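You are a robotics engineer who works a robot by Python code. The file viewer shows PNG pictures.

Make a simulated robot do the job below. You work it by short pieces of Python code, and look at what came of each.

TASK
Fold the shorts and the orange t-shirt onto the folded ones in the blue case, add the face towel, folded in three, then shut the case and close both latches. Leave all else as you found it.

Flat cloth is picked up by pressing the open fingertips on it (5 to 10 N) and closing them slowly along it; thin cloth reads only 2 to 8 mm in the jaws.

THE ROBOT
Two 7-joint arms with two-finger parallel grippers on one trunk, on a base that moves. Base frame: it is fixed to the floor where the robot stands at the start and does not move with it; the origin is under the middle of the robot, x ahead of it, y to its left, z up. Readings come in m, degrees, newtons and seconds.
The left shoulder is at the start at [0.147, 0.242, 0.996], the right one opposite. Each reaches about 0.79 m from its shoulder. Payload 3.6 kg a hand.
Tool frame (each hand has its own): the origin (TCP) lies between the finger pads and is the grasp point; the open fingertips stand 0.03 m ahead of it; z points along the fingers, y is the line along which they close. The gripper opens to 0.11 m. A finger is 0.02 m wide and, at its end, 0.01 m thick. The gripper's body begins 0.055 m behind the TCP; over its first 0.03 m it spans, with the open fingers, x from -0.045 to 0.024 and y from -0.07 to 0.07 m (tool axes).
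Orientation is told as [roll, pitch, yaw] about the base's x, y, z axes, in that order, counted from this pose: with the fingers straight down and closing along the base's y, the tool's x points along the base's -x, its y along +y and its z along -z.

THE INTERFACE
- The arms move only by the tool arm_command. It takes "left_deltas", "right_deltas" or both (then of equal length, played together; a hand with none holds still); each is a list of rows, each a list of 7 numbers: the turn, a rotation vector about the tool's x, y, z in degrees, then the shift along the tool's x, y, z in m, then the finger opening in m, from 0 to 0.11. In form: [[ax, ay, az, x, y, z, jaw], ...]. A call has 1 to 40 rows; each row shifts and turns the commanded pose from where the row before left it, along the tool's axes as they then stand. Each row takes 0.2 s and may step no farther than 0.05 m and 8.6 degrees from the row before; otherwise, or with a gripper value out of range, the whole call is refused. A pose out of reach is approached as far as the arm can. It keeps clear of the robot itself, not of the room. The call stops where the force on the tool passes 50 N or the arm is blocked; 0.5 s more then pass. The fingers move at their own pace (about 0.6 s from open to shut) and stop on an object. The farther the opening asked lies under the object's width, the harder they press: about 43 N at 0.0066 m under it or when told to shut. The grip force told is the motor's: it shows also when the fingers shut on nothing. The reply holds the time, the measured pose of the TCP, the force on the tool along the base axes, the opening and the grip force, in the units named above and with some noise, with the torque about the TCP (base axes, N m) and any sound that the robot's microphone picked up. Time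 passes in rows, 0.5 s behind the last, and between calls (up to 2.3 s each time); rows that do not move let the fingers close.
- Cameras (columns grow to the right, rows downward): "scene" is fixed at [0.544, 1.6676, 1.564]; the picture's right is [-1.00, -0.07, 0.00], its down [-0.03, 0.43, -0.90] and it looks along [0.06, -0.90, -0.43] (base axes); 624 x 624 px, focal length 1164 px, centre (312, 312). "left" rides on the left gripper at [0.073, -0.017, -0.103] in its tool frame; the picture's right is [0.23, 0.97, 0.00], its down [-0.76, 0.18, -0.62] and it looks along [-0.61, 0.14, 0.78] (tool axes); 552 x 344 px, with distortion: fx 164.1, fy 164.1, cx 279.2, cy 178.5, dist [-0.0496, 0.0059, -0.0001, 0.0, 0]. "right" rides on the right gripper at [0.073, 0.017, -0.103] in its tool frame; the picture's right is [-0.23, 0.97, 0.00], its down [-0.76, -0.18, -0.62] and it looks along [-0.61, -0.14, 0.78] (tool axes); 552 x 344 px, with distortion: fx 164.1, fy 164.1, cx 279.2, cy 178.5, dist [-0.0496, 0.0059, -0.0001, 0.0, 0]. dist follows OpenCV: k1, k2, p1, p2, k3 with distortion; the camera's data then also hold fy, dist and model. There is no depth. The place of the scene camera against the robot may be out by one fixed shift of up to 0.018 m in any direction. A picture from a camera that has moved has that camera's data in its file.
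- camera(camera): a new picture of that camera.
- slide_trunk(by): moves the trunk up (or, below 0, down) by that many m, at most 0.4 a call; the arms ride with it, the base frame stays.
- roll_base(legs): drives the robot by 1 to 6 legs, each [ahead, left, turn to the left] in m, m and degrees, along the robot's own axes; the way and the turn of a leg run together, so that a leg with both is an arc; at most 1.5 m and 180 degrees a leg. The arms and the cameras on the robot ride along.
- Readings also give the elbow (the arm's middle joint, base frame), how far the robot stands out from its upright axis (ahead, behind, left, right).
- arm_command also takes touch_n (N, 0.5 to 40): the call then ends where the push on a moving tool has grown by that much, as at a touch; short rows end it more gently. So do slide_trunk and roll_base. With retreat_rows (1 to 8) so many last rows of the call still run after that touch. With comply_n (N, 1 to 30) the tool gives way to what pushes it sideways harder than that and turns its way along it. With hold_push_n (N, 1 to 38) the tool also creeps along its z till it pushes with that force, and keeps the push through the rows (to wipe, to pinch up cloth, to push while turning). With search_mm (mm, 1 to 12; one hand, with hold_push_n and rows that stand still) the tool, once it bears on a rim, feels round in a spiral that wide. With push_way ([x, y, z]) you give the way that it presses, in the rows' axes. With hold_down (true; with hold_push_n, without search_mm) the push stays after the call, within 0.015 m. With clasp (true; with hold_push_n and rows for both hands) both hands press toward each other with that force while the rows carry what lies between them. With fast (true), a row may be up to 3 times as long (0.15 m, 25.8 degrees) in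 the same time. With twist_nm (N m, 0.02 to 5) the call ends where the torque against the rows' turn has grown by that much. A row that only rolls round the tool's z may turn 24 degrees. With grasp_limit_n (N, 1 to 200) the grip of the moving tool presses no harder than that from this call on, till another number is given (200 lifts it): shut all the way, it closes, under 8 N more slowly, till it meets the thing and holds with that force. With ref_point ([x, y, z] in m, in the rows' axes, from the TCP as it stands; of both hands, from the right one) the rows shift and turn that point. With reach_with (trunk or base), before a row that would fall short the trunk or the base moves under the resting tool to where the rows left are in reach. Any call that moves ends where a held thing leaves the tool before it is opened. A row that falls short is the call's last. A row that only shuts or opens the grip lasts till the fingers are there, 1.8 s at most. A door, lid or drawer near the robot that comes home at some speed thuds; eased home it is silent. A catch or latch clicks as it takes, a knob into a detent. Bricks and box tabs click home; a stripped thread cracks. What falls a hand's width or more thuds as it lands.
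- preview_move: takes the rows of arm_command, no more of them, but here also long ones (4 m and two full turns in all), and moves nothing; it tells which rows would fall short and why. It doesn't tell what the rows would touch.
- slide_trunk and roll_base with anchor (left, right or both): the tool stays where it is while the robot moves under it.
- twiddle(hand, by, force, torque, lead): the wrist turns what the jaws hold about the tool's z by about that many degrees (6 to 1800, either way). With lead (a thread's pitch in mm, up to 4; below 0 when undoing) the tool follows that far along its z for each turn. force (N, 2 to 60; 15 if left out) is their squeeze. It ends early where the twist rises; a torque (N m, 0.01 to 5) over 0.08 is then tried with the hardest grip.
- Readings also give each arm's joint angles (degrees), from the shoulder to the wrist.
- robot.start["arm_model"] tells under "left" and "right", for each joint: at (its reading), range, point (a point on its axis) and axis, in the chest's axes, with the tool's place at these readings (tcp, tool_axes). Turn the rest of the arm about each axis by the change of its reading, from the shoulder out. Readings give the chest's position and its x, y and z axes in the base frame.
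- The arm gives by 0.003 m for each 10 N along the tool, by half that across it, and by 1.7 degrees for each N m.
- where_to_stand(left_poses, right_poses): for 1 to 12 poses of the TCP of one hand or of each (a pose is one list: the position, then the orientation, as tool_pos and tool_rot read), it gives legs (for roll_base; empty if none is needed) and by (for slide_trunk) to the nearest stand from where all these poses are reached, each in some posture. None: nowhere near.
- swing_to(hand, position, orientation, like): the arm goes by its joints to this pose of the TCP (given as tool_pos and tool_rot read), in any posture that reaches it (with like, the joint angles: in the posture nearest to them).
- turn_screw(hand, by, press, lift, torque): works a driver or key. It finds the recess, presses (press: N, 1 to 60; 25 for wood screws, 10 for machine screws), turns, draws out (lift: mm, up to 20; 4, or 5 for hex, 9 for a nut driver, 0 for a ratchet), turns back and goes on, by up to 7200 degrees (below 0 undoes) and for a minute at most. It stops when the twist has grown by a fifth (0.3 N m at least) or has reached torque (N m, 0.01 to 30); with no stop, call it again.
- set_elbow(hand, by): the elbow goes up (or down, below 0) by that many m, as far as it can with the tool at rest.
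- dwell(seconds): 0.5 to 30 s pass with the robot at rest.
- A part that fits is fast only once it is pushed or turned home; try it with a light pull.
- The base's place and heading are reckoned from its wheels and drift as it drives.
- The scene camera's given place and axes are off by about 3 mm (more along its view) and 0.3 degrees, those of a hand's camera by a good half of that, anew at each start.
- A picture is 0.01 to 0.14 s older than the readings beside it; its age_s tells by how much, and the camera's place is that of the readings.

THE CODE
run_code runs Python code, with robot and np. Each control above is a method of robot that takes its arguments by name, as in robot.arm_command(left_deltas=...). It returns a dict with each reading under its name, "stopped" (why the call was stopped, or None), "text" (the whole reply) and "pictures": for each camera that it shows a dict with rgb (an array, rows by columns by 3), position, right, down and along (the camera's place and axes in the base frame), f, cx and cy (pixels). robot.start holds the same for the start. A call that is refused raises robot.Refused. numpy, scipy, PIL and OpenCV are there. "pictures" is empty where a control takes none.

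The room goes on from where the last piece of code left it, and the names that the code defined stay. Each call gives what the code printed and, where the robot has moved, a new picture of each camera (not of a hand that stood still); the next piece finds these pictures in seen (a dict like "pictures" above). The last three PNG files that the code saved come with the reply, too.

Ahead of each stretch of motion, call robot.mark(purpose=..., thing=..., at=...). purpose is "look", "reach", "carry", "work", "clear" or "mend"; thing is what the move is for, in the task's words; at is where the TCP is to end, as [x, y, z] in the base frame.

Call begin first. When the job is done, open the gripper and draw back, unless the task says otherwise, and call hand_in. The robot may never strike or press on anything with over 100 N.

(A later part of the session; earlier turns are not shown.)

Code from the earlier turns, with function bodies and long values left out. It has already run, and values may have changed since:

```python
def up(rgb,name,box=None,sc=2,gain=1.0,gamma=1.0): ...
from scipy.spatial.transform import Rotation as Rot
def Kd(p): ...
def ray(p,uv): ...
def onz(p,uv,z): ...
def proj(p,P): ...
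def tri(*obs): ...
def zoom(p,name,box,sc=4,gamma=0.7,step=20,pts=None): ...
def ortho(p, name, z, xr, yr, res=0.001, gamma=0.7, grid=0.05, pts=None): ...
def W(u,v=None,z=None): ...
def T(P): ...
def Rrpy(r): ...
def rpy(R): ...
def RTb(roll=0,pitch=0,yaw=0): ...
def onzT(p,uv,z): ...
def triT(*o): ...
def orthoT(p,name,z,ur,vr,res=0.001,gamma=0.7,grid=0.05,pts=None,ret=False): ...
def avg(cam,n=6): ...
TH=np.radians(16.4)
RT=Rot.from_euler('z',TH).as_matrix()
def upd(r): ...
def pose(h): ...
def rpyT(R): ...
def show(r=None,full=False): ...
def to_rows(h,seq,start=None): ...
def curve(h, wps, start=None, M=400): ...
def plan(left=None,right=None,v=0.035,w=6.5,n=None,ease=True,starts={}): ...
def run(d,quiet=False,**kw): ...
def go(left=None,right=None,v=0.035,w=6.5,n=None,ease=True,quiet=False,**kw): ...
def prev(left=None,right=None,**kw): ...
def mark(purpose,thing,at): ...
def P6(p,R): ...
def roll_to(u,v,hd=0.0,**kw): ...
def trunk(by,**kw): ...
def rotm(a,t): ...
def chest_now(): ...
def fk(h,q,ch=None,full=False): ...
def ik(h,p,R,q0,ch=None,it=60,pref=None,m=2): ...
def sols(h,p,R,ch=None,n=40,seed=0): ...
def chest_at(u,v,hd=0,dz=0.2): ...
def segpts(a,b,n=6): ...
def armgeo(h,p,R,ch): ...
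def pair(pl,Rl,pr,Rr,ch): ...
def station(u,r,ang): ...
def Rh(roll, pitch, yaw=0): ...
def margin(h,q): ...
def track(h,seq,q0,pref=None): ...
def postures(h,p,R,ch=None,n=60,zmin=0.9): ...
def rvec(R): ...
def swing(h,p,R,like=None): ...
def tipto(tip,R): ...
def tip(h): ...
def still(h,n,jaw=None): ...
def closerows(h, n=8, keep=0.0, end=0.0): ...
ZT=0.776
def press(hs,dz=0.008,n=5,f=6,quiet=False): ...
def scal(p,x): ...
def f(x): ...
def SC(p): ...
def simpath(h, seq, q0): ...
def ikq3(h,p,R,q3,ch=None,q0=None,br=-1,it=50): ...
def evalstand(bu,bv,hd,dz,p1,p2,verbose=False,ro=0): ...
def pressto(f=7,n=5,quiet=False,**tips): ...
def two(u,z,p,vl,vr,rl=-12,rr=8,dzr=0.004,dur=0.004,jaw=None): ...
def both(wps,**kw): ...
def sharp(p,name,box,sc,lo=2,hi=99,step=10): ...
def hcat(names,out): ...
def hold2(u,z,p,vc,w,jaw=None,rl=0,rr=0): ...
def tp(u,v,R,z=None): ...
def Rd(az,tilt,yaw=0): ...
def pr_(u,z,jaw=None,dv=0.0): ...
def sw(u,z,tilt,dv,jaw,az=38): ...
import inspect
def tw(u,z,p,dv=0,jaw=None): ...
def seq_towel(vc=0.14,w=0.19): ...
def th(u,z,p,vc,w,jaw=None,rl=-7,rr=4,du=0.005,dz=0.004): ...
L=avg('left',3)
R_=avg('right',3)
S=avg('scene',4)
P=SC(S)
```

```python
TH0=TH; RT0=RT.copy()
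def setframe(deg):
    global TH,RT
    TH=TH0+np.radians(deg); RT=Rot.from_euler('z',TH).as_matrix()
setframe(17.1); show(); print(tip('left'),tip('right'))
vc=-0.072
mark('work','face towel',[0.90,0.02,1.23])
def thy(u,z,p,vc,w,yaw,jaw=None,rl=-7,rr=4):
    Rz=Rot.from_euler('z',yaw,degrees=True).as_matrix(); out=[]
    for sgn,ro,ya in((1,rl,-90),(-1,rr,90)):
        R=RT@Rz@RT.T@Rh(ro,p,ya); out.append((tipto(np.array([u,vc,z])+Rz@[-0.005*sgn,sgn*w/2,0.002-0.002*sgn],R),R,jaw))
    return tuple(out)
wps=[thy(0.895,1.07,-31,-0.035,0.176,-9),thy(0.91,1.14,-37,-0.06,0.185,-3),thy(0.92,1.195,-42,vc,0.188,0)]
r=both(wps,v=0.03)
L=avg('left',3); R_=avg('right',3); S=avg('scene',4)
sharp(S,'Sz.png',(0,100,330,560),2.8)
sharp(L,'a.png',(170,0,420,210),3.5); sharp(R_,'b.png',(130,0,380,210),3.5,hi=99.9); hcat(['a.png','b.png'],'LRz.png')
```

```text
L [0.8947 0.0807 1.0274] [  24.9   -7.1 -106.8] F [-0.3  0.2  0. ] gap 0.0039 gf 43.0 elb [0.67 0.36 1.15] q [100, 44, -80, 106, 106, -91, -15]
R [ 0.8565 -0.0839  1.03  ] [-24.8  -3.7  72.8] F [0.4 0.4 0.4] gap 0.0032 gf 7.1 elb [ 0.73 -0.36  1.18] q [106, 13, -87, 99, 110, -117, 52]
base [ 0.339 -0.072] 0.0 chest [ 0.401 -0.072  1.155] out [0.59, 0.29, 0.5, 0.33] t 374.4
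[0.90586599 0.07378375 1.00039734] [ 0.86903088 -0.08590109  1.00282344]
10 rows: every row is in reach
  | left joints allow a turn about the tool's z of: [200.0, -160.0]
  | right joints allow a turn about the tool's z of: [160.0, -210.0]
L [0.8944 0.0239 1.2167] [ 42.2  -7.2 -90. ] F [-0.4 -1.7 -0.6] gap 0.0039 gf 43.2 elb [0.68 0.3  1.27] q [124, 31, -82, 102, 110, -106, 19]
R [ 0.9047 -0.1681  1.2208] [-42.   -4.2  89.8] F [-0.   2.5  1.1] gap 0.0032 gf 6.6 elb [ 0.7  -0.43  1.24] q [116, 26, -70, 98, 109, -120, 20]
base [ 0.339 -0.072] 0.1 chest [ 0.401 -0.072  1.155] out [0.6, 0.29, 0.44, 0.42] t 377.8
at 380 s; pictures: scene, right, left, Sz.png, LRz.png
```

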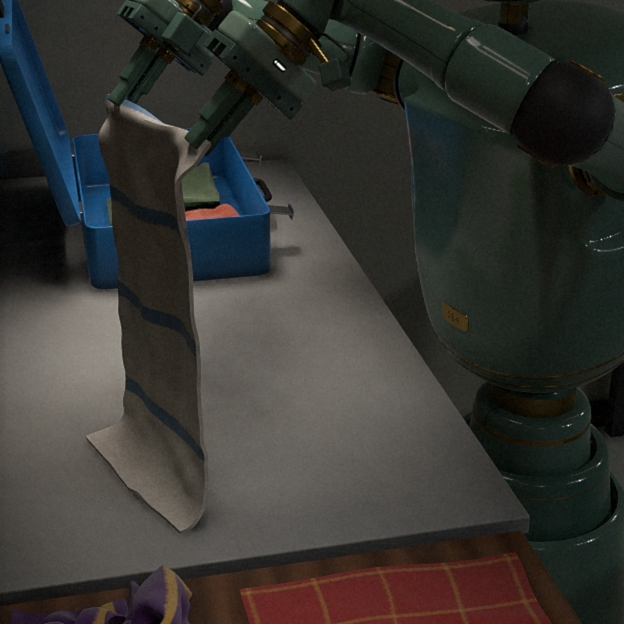

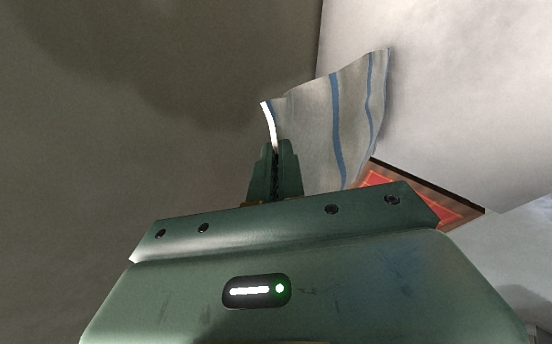

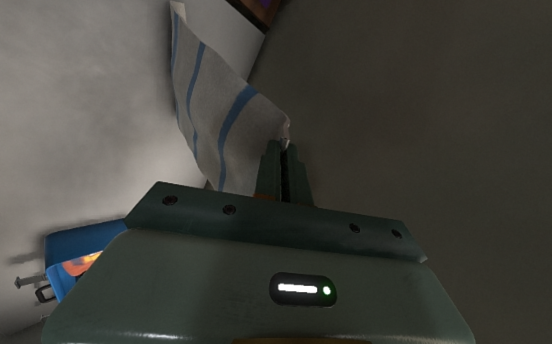

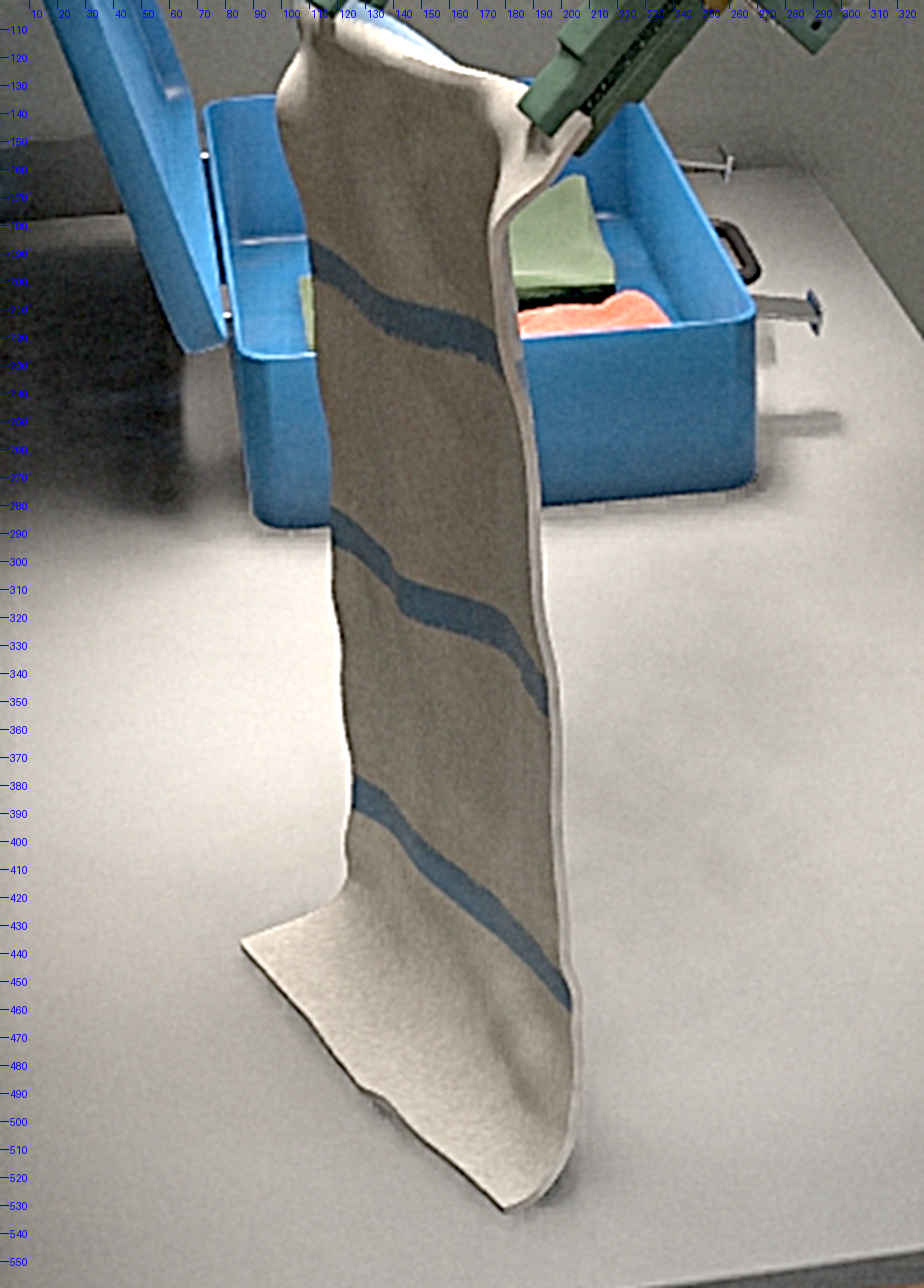

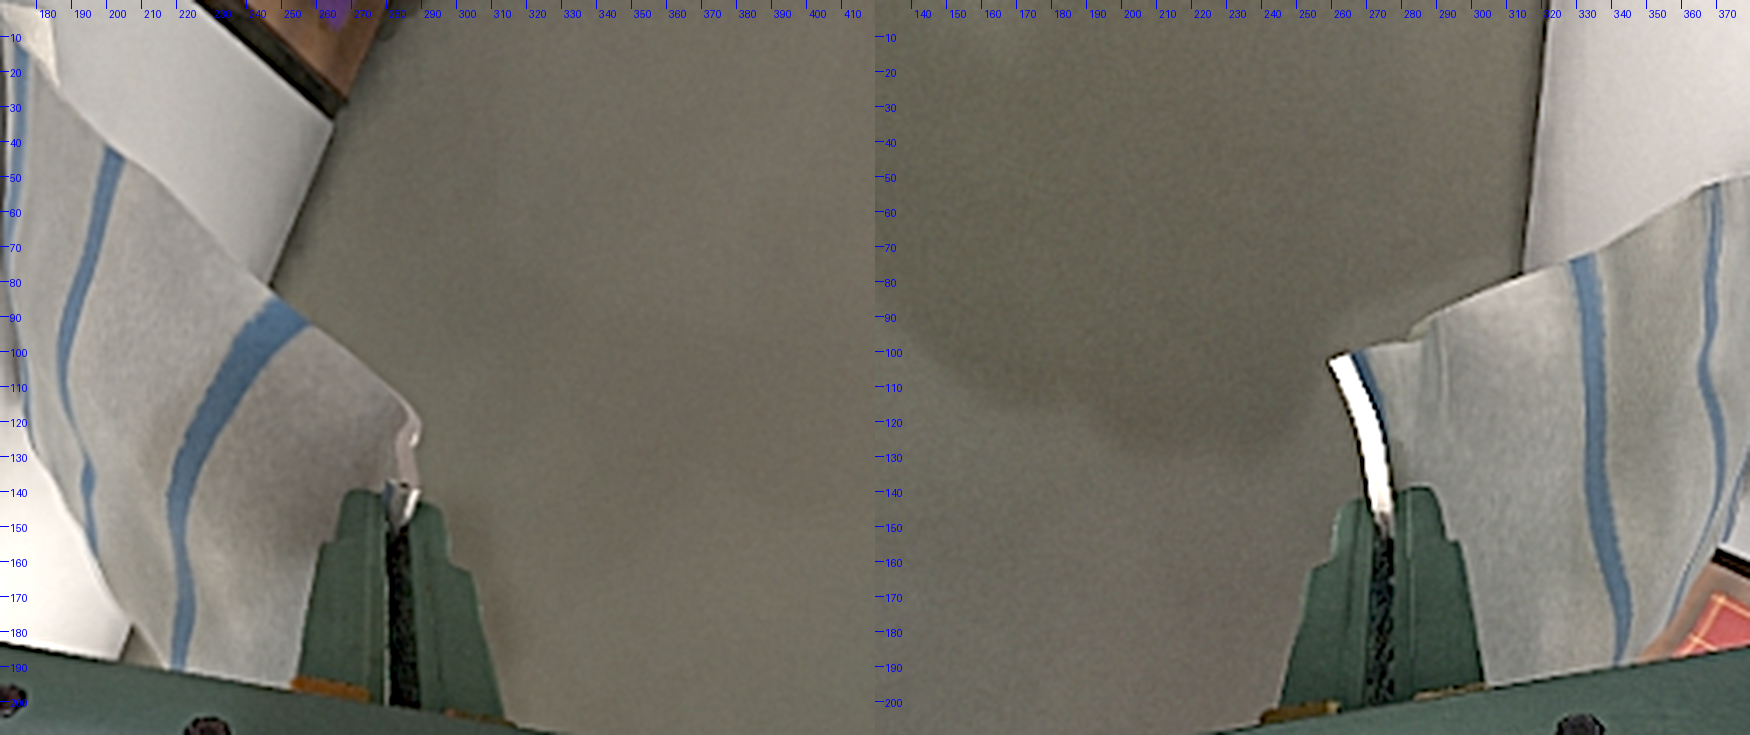

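```python
P=SC(S)
cL=onzT(P,(183,531),0.779); cR=onzT(P,(86,437),0.779); print(cL,cR,np.linalg.norm(cL-cR))
print(tip('left'),tip('right'))
print(proj(P,np.array([W(tip('left')),W(tip('right'))])))
# stripes on left and right edges, assuming the edge's v
def onv(p,uv,v):
    a=T(onz(p,uv,0.8));b=T(onz(p,uv,1.2)); t=(v-a[1])/(b[1]-a[1]); return (a+t*(b-a)).round(3)
for uv,v in [((180,226),0.04),((195,349),0.05),((203,456),0.06),((110,192),-0.2),((118,287),-0.19),((126,383),-0.18)]: print(onv(P,uv,v))
```

```text
[0.9834 0.0799 0.779 ] [ 1.0094 -0.1631  0.779 ] 0.24438698819699875
[0.91453121 0.0211493  1.19465111] [ 0.92480333 -0.16650651  1.19856553]
[[201.39139294 150.52575123]
 [124.28016137 104.79647027]]
[0.951 0.04  1.125]
[0.945 0.05  0.985]
[0.946 0.06  0.855]
[ 0.939 -0.2    1.084]
[ 0.942 -0.19   0.963]
[ 0.945 -0.18   0.831]
at 380 s; pictures: none, as the robot has not moved
```

```python
def tl2(u,z,p,w=0.184,sk=(0,0.017),vc=-0.066,jaw=None,rl=-7,rr=4):
    # u,z: left tip (mean frame); the right tip stands sk (du,dz) off it
    Rl=Rh(rl,p,-90);Rr=Rh(rr,p,90)
    return (tipto([u-0.005,vc+w/2,z],Rl),Rl,jaw),(tipto([u+0.005+sk[0],vc-w/2,z+0.004+sk[1]],Rr),Rr,jaw)
mark('work','face towel',[0.66,0.03,1.0])
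r=both([tl2(0.905,1.203,-40),tl2(0.865,1.17,-36),tl2(0.78,1.08,-26),tl2(0.685,0.98,-14)],v=0.028)
L=avg('left',4); R_=avg('right',4); S=avg('scene',6)
sharp(S,'Sz.png',(80,200,460,580),3)
orthoT(L,'a.png',ZT+0.004,(0.60,1.02),(-0.26,0.12),0.0006,0.6); orthoT(R_,'b.png',ZT+0.008,(0.60,1.02),(-0.26,0.12),0.0006,0.9);orthoT(SC(S),'c.png',ZT+0.004,(0.60,1.02),(-0.26,0.12),0.0006,0.6); hcat(['a.png','b.png','c.png'],'O2.png')
```

```text
14 rows: every row is in reach
  | left joints allow a turn about the tool's z of: [0.0, 0.0]
  | right joints allow a turn about the tool's z of: [160.0, -260.0]
L [0.6741 0.0299 1.0097] [ 14.3  -6.6 -90. ] F [ 0.2 -1.2  0.2] gap 0.0039 gf 43.3 elb [0.68 0.33 1.22] q [116, 37, -94, 144, 116, -97, 48]
R [ 0.6824 -0.1608  1.0295] [-14.   -3.9  90.1] F [0.  1.3 0.5] gap 0.003 gf 7.2 elb [ 0.69 -0.46  1.2 ] q [111, 32, -84, 139, 126, -111, 53]
base [ 0.339 -0.072] 0.1 chest [ 0.401 -0.072  1.154] out [0.43, 0.29, 0.47, 0.44] t 383.3
at 384 s; pictures: scene, right, left, Sz.png, O2.png
```

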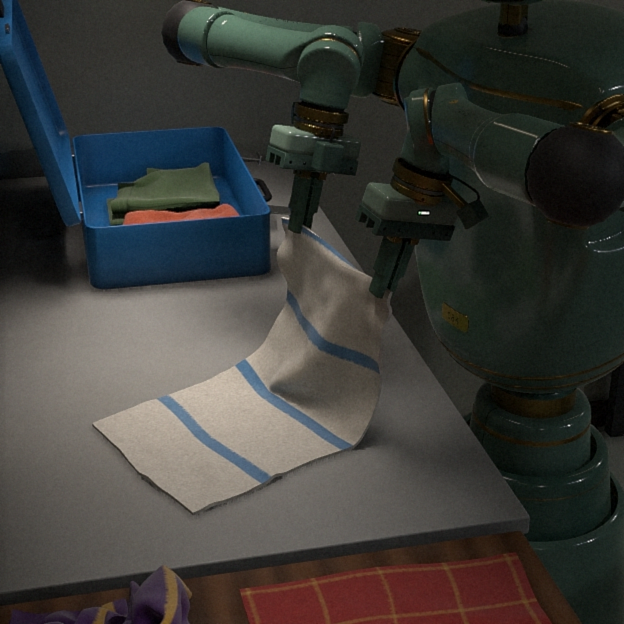

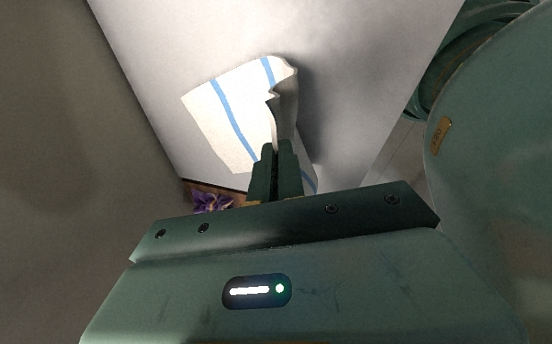

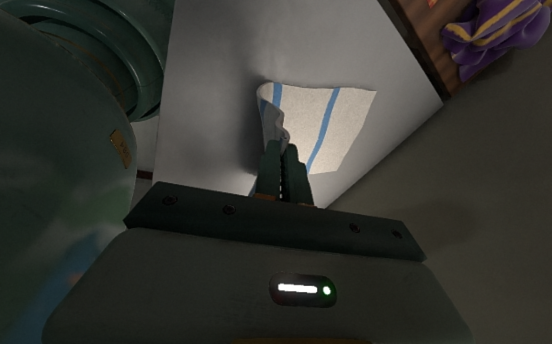

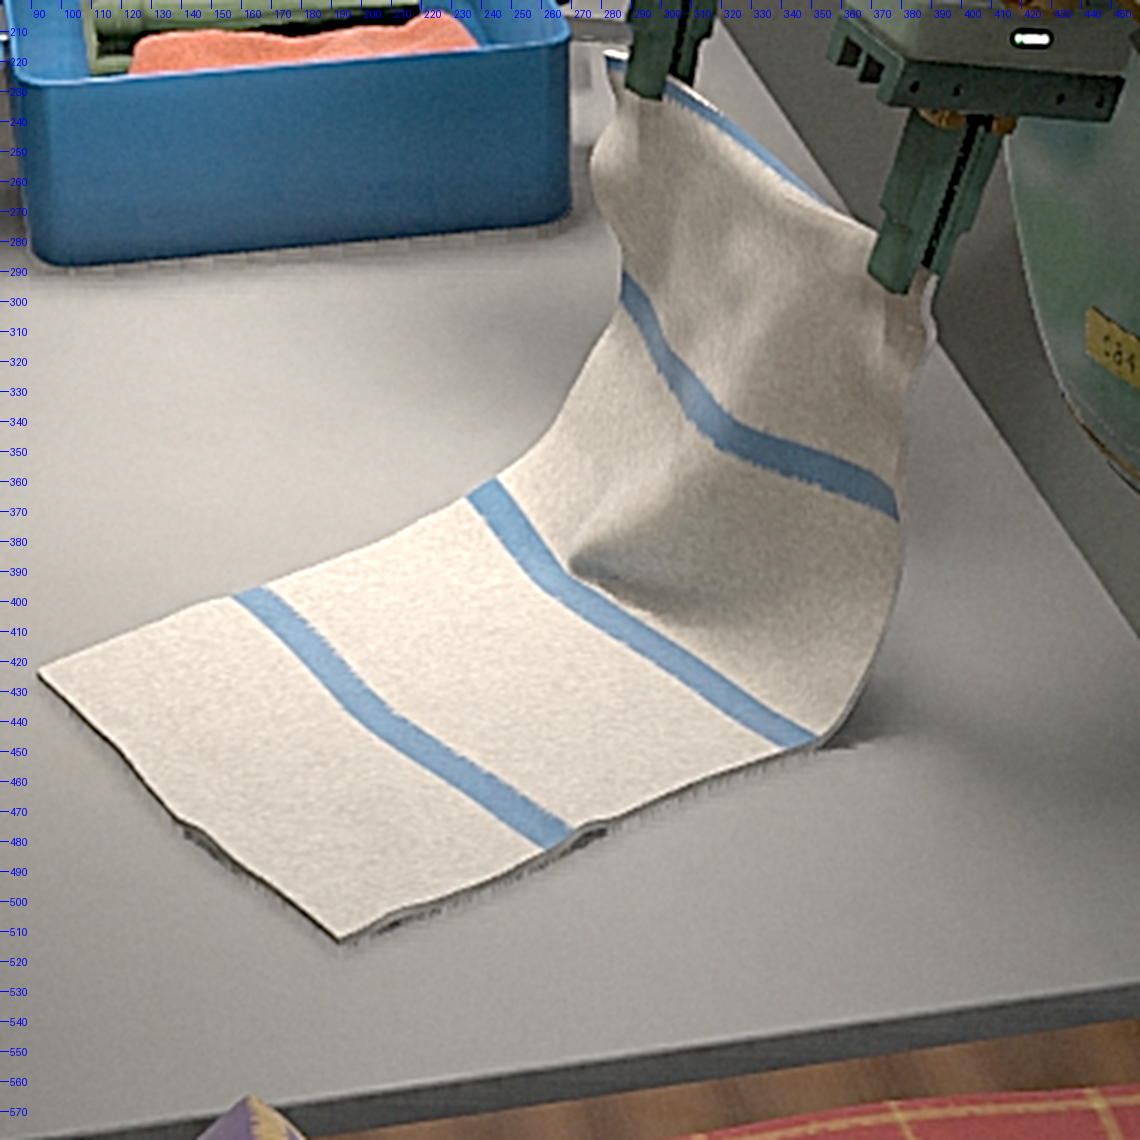

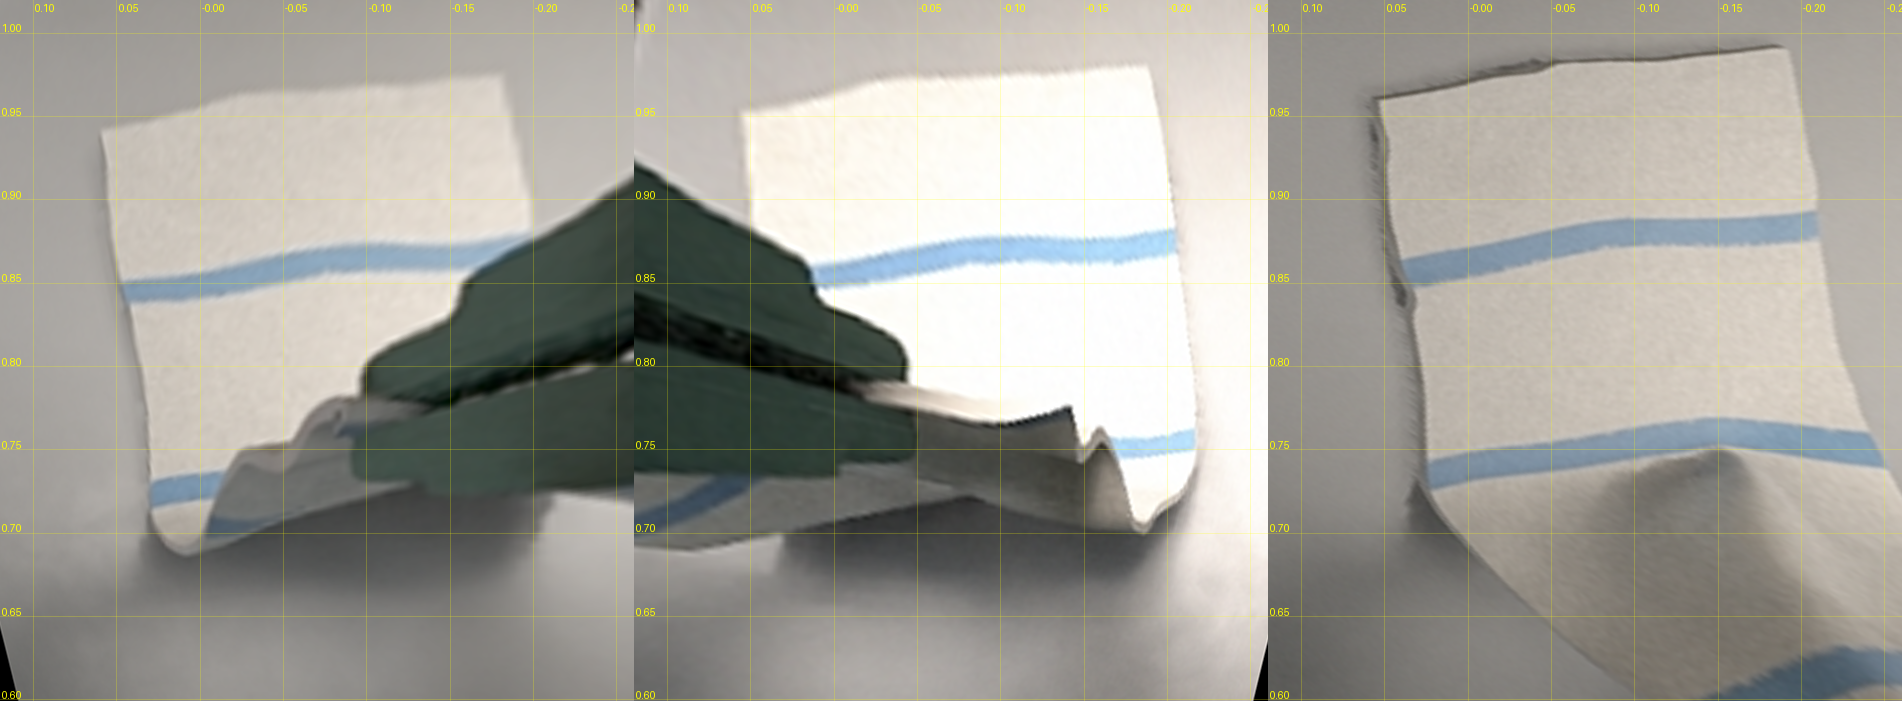

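```python
pts=W(np.array([[0.947,0.0575,0],[0.977,-0.1845,0],[0.848,0.046,0],[0.873,-0.203,0],[0.727,0.030,0],[0.752,-0.218,0]]))
setframe(17.1+6.8); print(T(pts).round(3)); print(tip('left'),tip('right')); show()
```

```text
[[ 0.947 -0.055  0.   ]
 [ 0.948 -0.299  0.   ]
 [ 0.847 -0.055  0.   ]
 [ 0.843 -0.305  0.   ]
 [ 0.725 -0.056  0.   ]
 [ 0.721 -0.306  0.   ]]
[ 0.67984961 -0.05430432  0.98082218] [ 0.66596883 -0.23939168  1.00045854]
L [ 0.6729 -0.0501  1.0097] [ 14.3  -6.6 -96.8] F [ 0.  -1.2  0.2] gap 0.0039 gf 43.3 elb [0.71 0.25 1.22] q [116, 37, -94, 144, 116, -97, 48]
R [ 0.6585 -0.2405  1.0295] [-14.   -3.9  83.3] F [0.2 1.3 0.5] gap 0.003 gf 7.2 elb [ 0.64 -0.54  1.2 ] q [111, 32, -84, 139, 126, -111, 53]
base [ 0.329 -0.111] -6.7 chest [ 0.39  -0.119  1.154] out [0.43, 0.29, 0.47, 0.44] t 383.3
at 384 s; pictures: none, as the robot has not moved
```

```python
VC=-0.168
mark('work','face towel',[0.75,-0.072,0.83])
wps=[tl2(0.673,0.935,-5,sk=(0,0.015),vc=-0.160),tl2(0.683,0.885,4,sk=(0.005,0.013),vc=VC),tl2(0.708,0.84,13,sk=(0.012,0.007),vc=VC),tl2(0.736,0.805,20,sk=(0.017,0.0),vc=VC)]
r=both(wps,v=0.02)
L=avg('left',4); R_=avg('right',4); S=avg('scene',6)
sharp(S,'Sz.png',(80,280,460,540),3)
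orthoT(L,'a.png',ZT+0.006,(0.58,1.0),(-0.37,0.01),0.0006,0.6); orthoT(R_,'b.png',ZT+0.010,(0.58,1.0),(-0.37,0.01),0.0006,0.9);orthoT(SC(S),'c.png',ZT+0.006,(0.58,1.0),(-0.37,0.01),0.0006,0.6); hcat(['a.png','b.png','c.png'],'O2.png')
```

```text
14 rows: every row is in reach
  | left joints allow a turn about the tool's z of: [220.0, -200.0]
  | right joints allow a turn about the tool's z of: [210.0, -200.0]
L [ 0.7392 -0.0721  0.8327] [-19.8  -7.2 -90. ] F [ 0.2 -1.1  0.1] gap 0.0037 gf 43.1 elb [0.73 0.22 1.08] q [86, 31, -98, 101, 123, -89, 10]
R [ 0.7692 -0.2619  0.8368] [19.8 -3.9 89.7] F [-0.3  0.4  0. ] gap 0.003 gf 6.6 elb [ 0.65 -0.49  1.05] q [80, 23, -86, 85, 128, -113, 1]
base [ 0.329 -0.111] -6.7 chest [ 0.39  -0.12   1.155] out [0.58, 0.29, 0.44, 0.4] t 387.0
at 387 s; pictures: scene, right, left, Sz.png, O2.png
```

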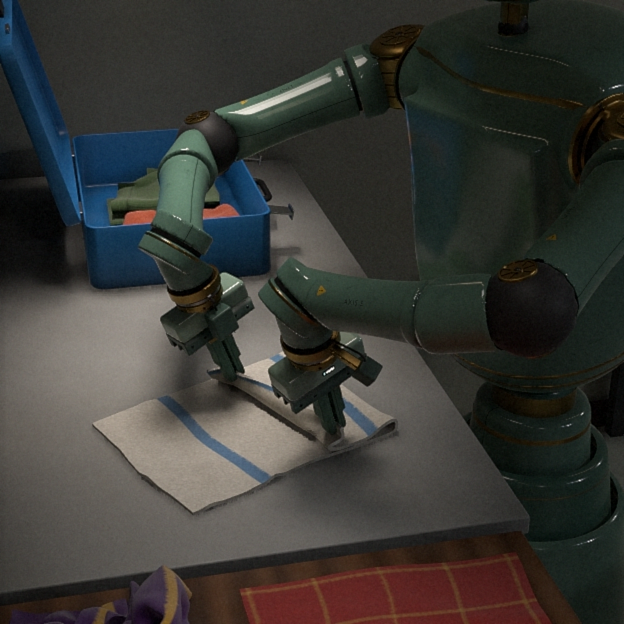

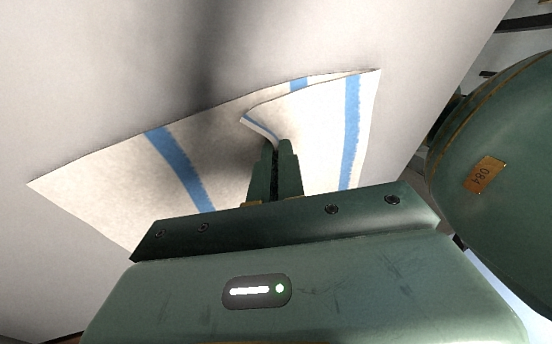

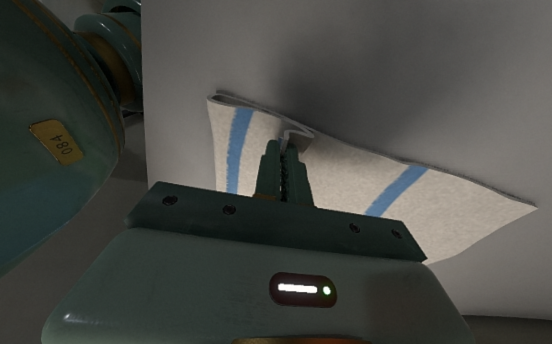

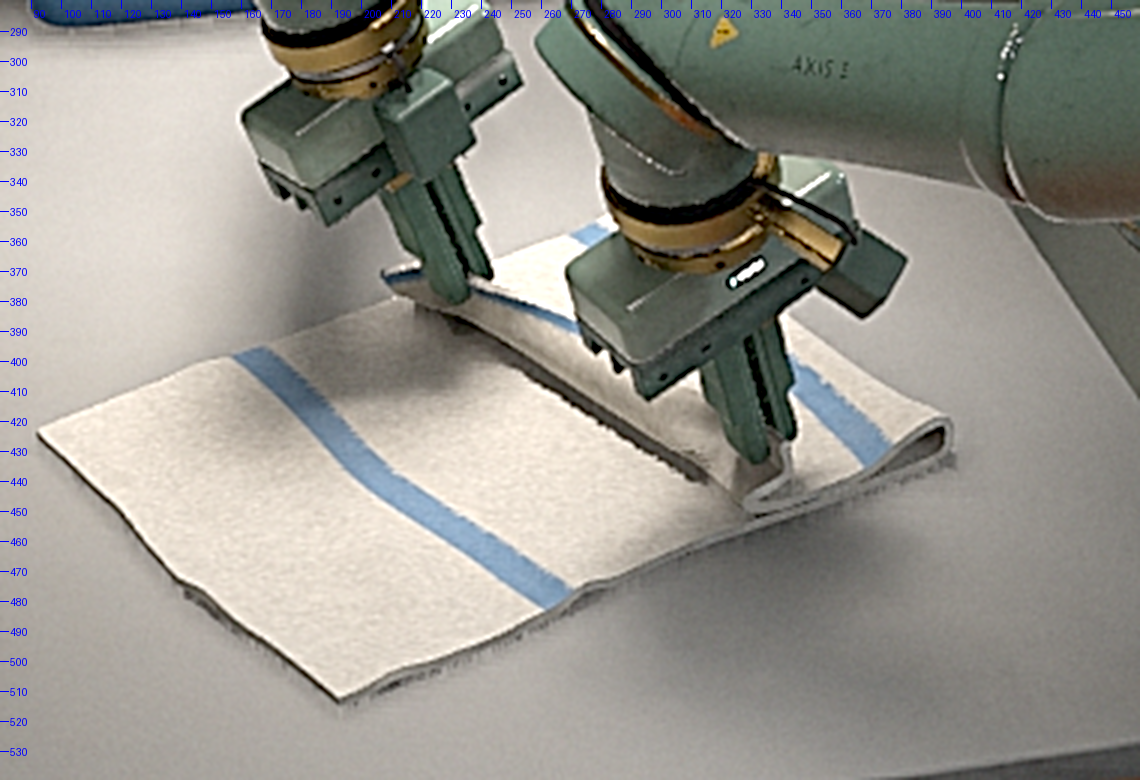

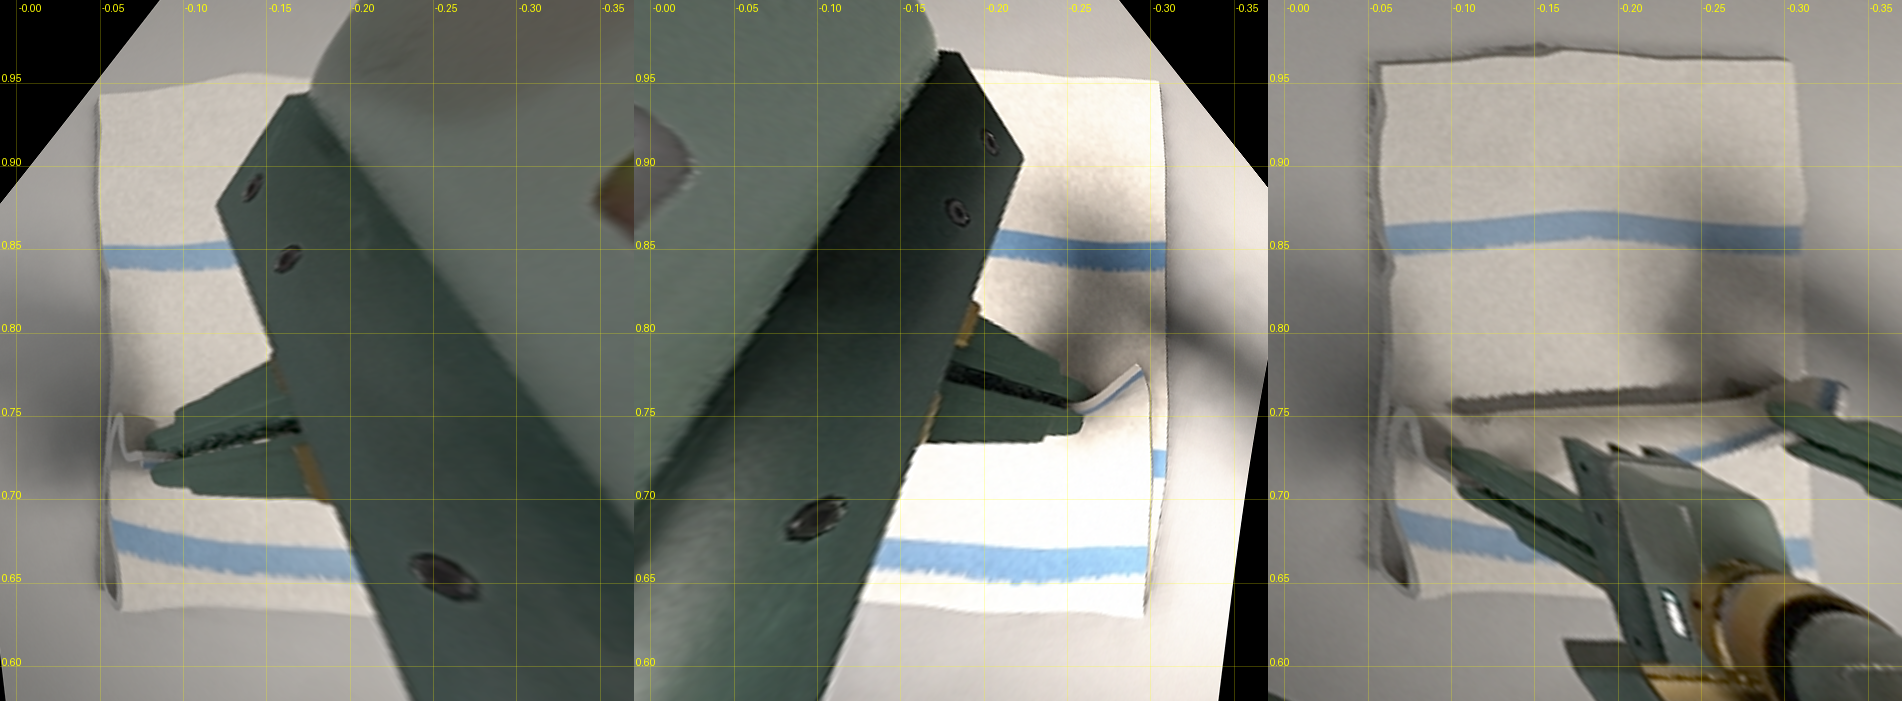

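```python
mark('clear','face towel',[0.88,-0.075,0.90])
a=tl2(0.757,0.805,22,sk=(-0.003,-0.002),vc=VC); 
b=tl2(0.762,0.803,22,sk=(-0.006,-0.002),vc=VC,jaw=0.026); c_=tl2(0.775,0.825,18,sk=(-0.008,0),vc=VC,jaw=0.036,w=0.19)
d_=tl2(0.84,0.865,6,sk=(0,0),vc=-0.177,jaw=0.038,w=0.20,rl=-5,rr=4)
wps=[a,b,c_,d_]
r=both(wps,v=0.018)
L=avg('left',4); R_=avg('right',4); S=avg('scene',6)
sharp(S,'Sz.png',(80,280,460,540),3)
orthoT(L,'a.png',ZT+0.004,(0.58,1.0),(-0.37,0.01),0.0006,0.6); orthoT(R_,'b.png',ZT+0.008,(0.58,1.0),(-0.37,0.01),0.0006,0.9);orthoT(SC(S),'c.png',ZT+0.006,(0.58,1.0),(-0.37,0.01),0.0006,0.6); hcat(['a.png','b.png','c.png'],'O2.png')
for p_ in (2,-1):
    Rl=Rh(-4,p_,-90);Rr=Rh(4,p_,90)
    prev(left=[(tipto([0.934,-0.075,0.80],Rl),Rl),(tipto([0.934,-0.075,0.774],Rl),Rl)],right=[(tipto([0.943,-0.28,0.804],Rr),Rr),(tipto([0.943,-0.28,0.778],Rr),Rr)])
```

```text
10 rows: every row is in reach
  | left joints allow a turn about the tool's z of: [210.0, -200.0]
  | right joints allow a turn about the tool's z of: [210.0, -190.0]
L [ 0.8385 -0.0745  0.8935] [ -6.5  -5.  -90.4] F [ 0.  -0.1  0.4] gap 0.0389 gf 0.0 elb [0.74 0.2  1.12] q [95, 28, -96, 91, 122, -95, 8]
R [ 0.8481 -0.279   0.8991] [ 6.  -4.1 90.5] F [ 0.  -0.3  0.3] gap 0.0389 gf 0.0 elb [ 0.66 -0.49  1.09] q [87, 23, -81, 80, 122, -113, -4]
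base [ 0.329 -0.111] -6.8 chest [ 0.389 -0.12   1.155] out [0.62, 0.29, 0.43, 0.4] t 389.4
7 rows: every row is in reach
7 rows: every row is in reach
at 389 s; pictures: scene, right, left, Sz.png, O2.png
```

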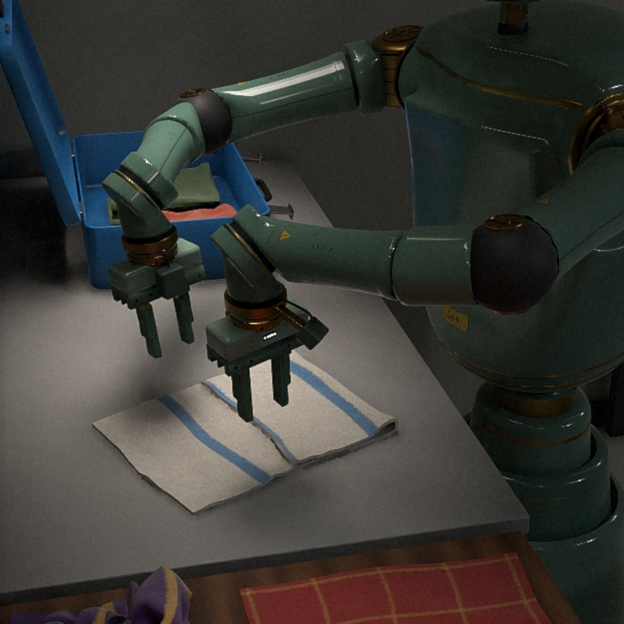

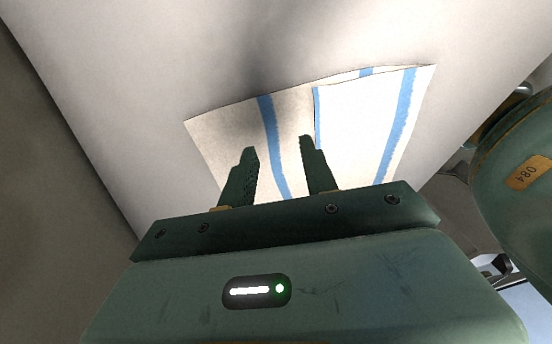

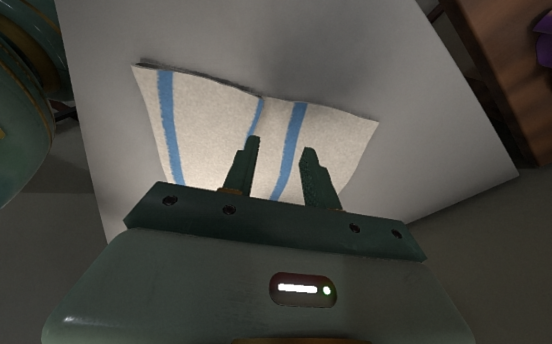

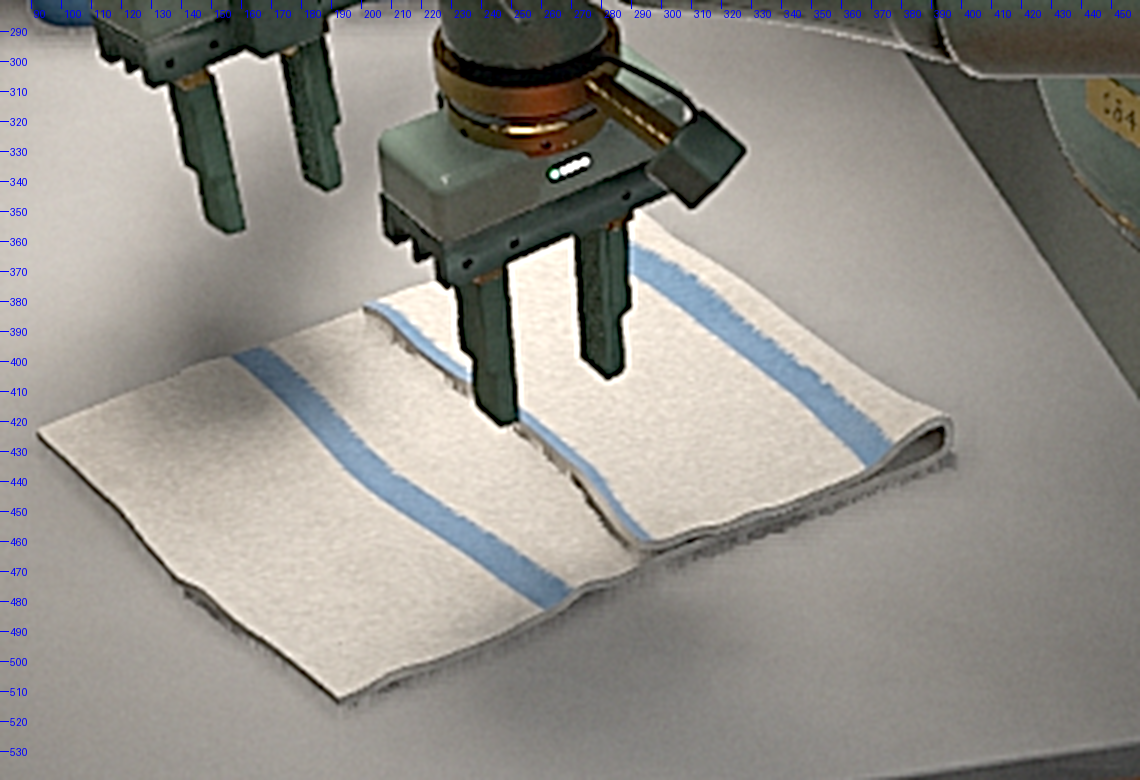

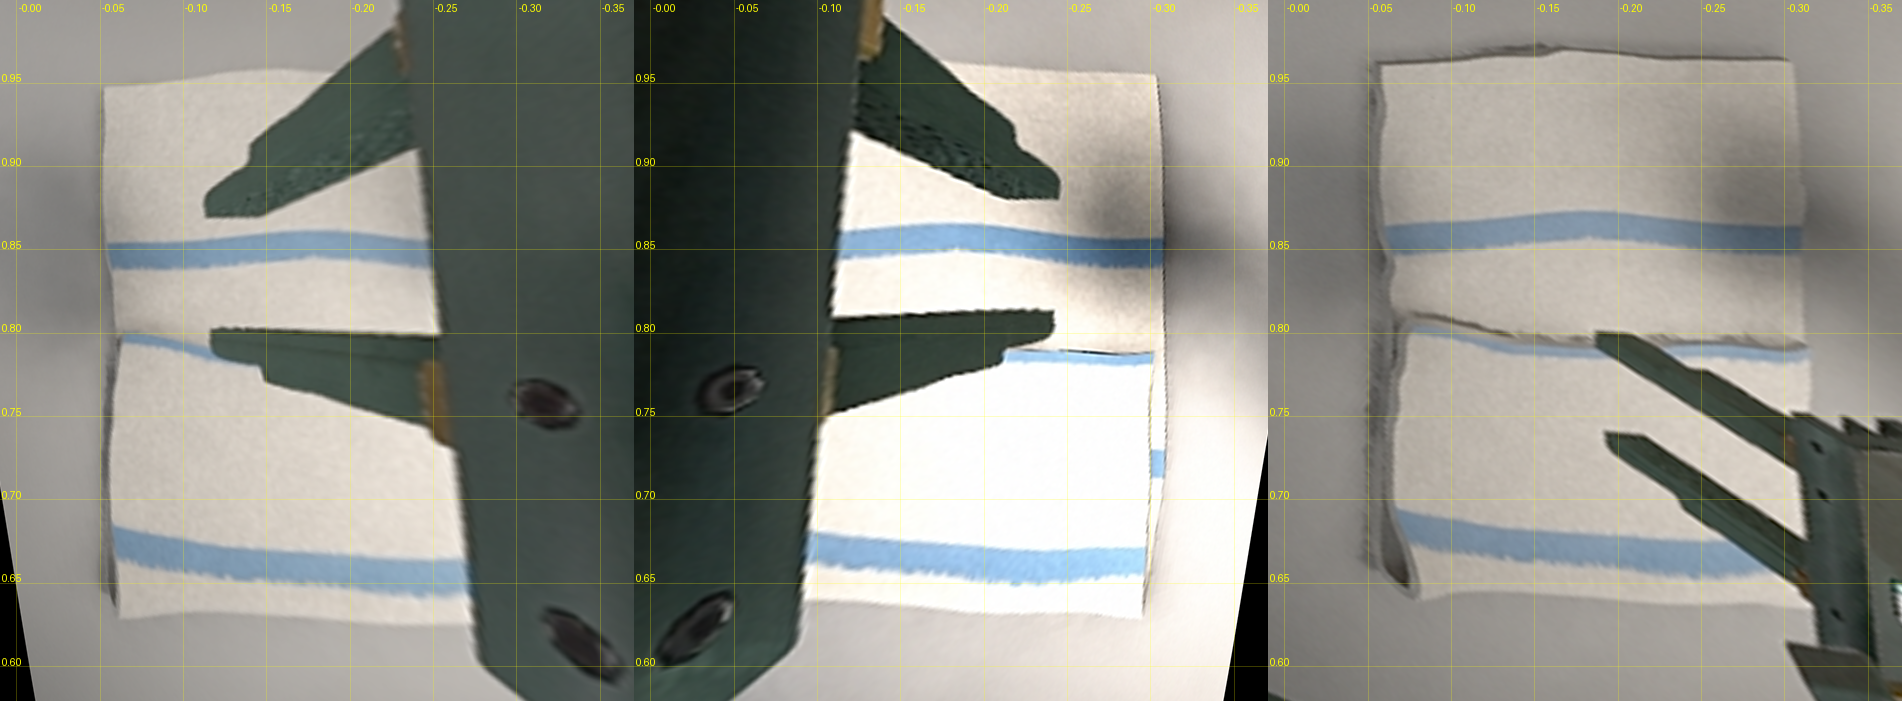

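```python
Rl=Rh(-4,1,-90);Rr=Rh(4,1,90)
wps=[((tipto([0.92,-0.073,0.835],Rl),Rl,0.037),(tipto([0.927,-0.282,0.839],Rr),Rr,0.037)),((tipto([0.940,-0.073,0.805],Rl),Rl,0.037),(tipto([0.947,-0.282,0.809],Rr),Rr,0.037)),((tipto([0.940,-0.073,0.788],Rl),Rl,0.037),(tipto([0.947,-0.282,0.792],Rr),Rr,0.037))]
mark('reach','face towel',[0.94,-0.071,0.81])
r=both(wps,v=0.028)
L=avg('left',4); R_=avg('right',4)
sharp(L,'a.png',(200,70,380,210),5); sharp(R_,'b.png',(170,70,350,210),5,hi=99.9); hcat(['a.png','b.png'],'LRz.png')
```

```text
7 rows: every row is in reach
  | left joints allow a turn about the tool's z of: [160.0, -210.0]
  | right joints allow a turn about the tool's z of: [210.0, -130.0]
L [ 0.9407 -0.0709  0.8176] [ -1.2  -3.8 -89.7] F [-0.  -0.4  0.3] gap 0.0389 gf 0.1 elb [0.74 0.14 1.07] q [86, 16, -92, 57, 111, -90, -14]
R [ 0.9474 -0.2852  0.821 ] [ 1.1 -4.  89.6] F [-0.2 -0.1  0.3] gap 0.0389 gf 0.1 elb [ 0.68 -0.38  1.06] q [82, 2, -76, 33, 103, -98, -37]
base [ 0.329 -0.111] -6.8 chest [ 0.39  -0.12   1.155] out [0.7, 0.29, 0.36, 0.3] t 391.2
at 391 s; pictures: scene, right, left, LRz.png
```

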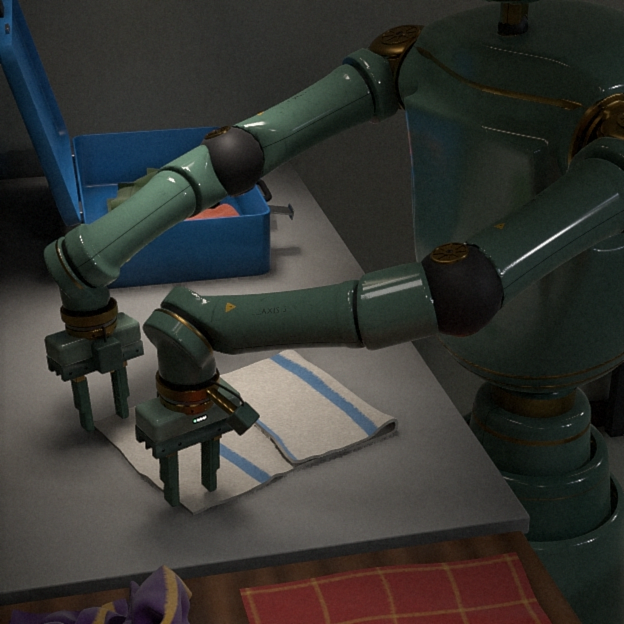

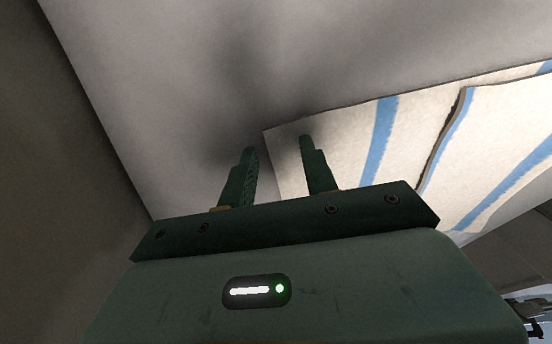

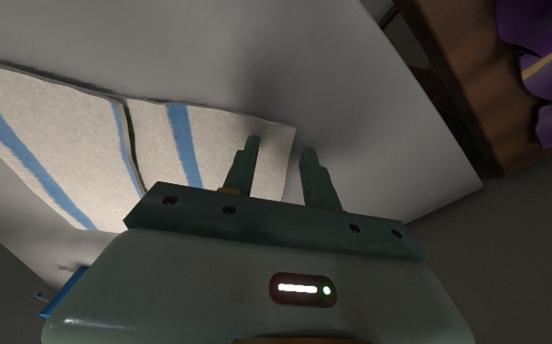

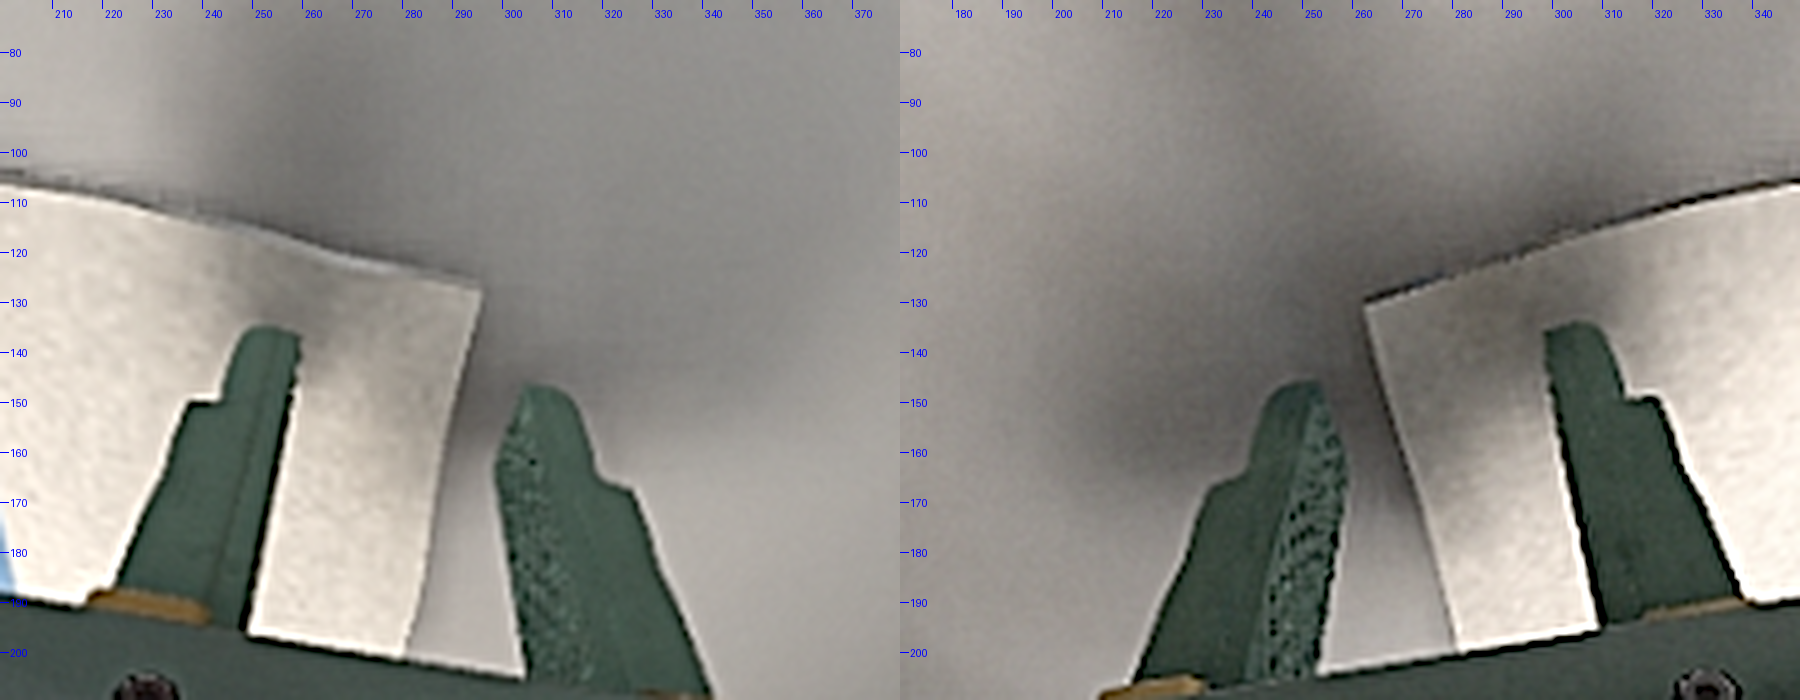

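```python
mark('work','face towel',[0.925,-0.071,0.807])
r=press(['left','right'],dz=0.008,n=4,f=6,quiet=True)
r=run({'left_deltas':closerows('left',8,-0.8),'right_deltas':closerows('right',8,0.8)},hold_push_n=6)
print(tip('left'),tip('right'))
L=avg('left',4); R_=avg('right',4)
sharp(L,'a.png',(200,70,380,210),5); sharp(R_,'b.png',(170,70,350,210),5,hi=99.9); hcat(['a.png','b.png'],'LRz.png')
```

```text
tips [array([ 0.9395, -0.0733,  0.7767]), array([ 0.9462, -0.2815,  0.7824])]
  | left joints allow a turn about the tool's z of: [160.0, -190.0]
  | right joints allow a turn about the tool's z of: [210.0, -140.0]
L [ 0.9252 -0.072   0.8072] [ -0.6  -3.9 -89.7] F [ 1.2 -0.4  5.4] gap 0.0039 gf 43.2 elb [0.74 0.15 1.07] q [85, 18, -93, 63, 109, -88, -11]
R [ 0.9327 -0.2829  0.8126] [ 1.  -4.2 89.9] F [ 2.1 -0.3  7.6] gap 0.0051 gf 12.0 elb [ 0.67 -0.41  1.05] q [80, 7, -76, 43, 102, -98, -33]
base [ 0.329 -0.111] -6.8 chest [ 0.389 -0.12   1.155] out [0.68, 0.29, 0.38, 0.32] t 394.8
[ 0.9249059  -0.074047    0.77727111] [ 0.93216559 -0.2806924   0.78268512]
at 395 s; pictures: scene, right, left, LRz.png
```

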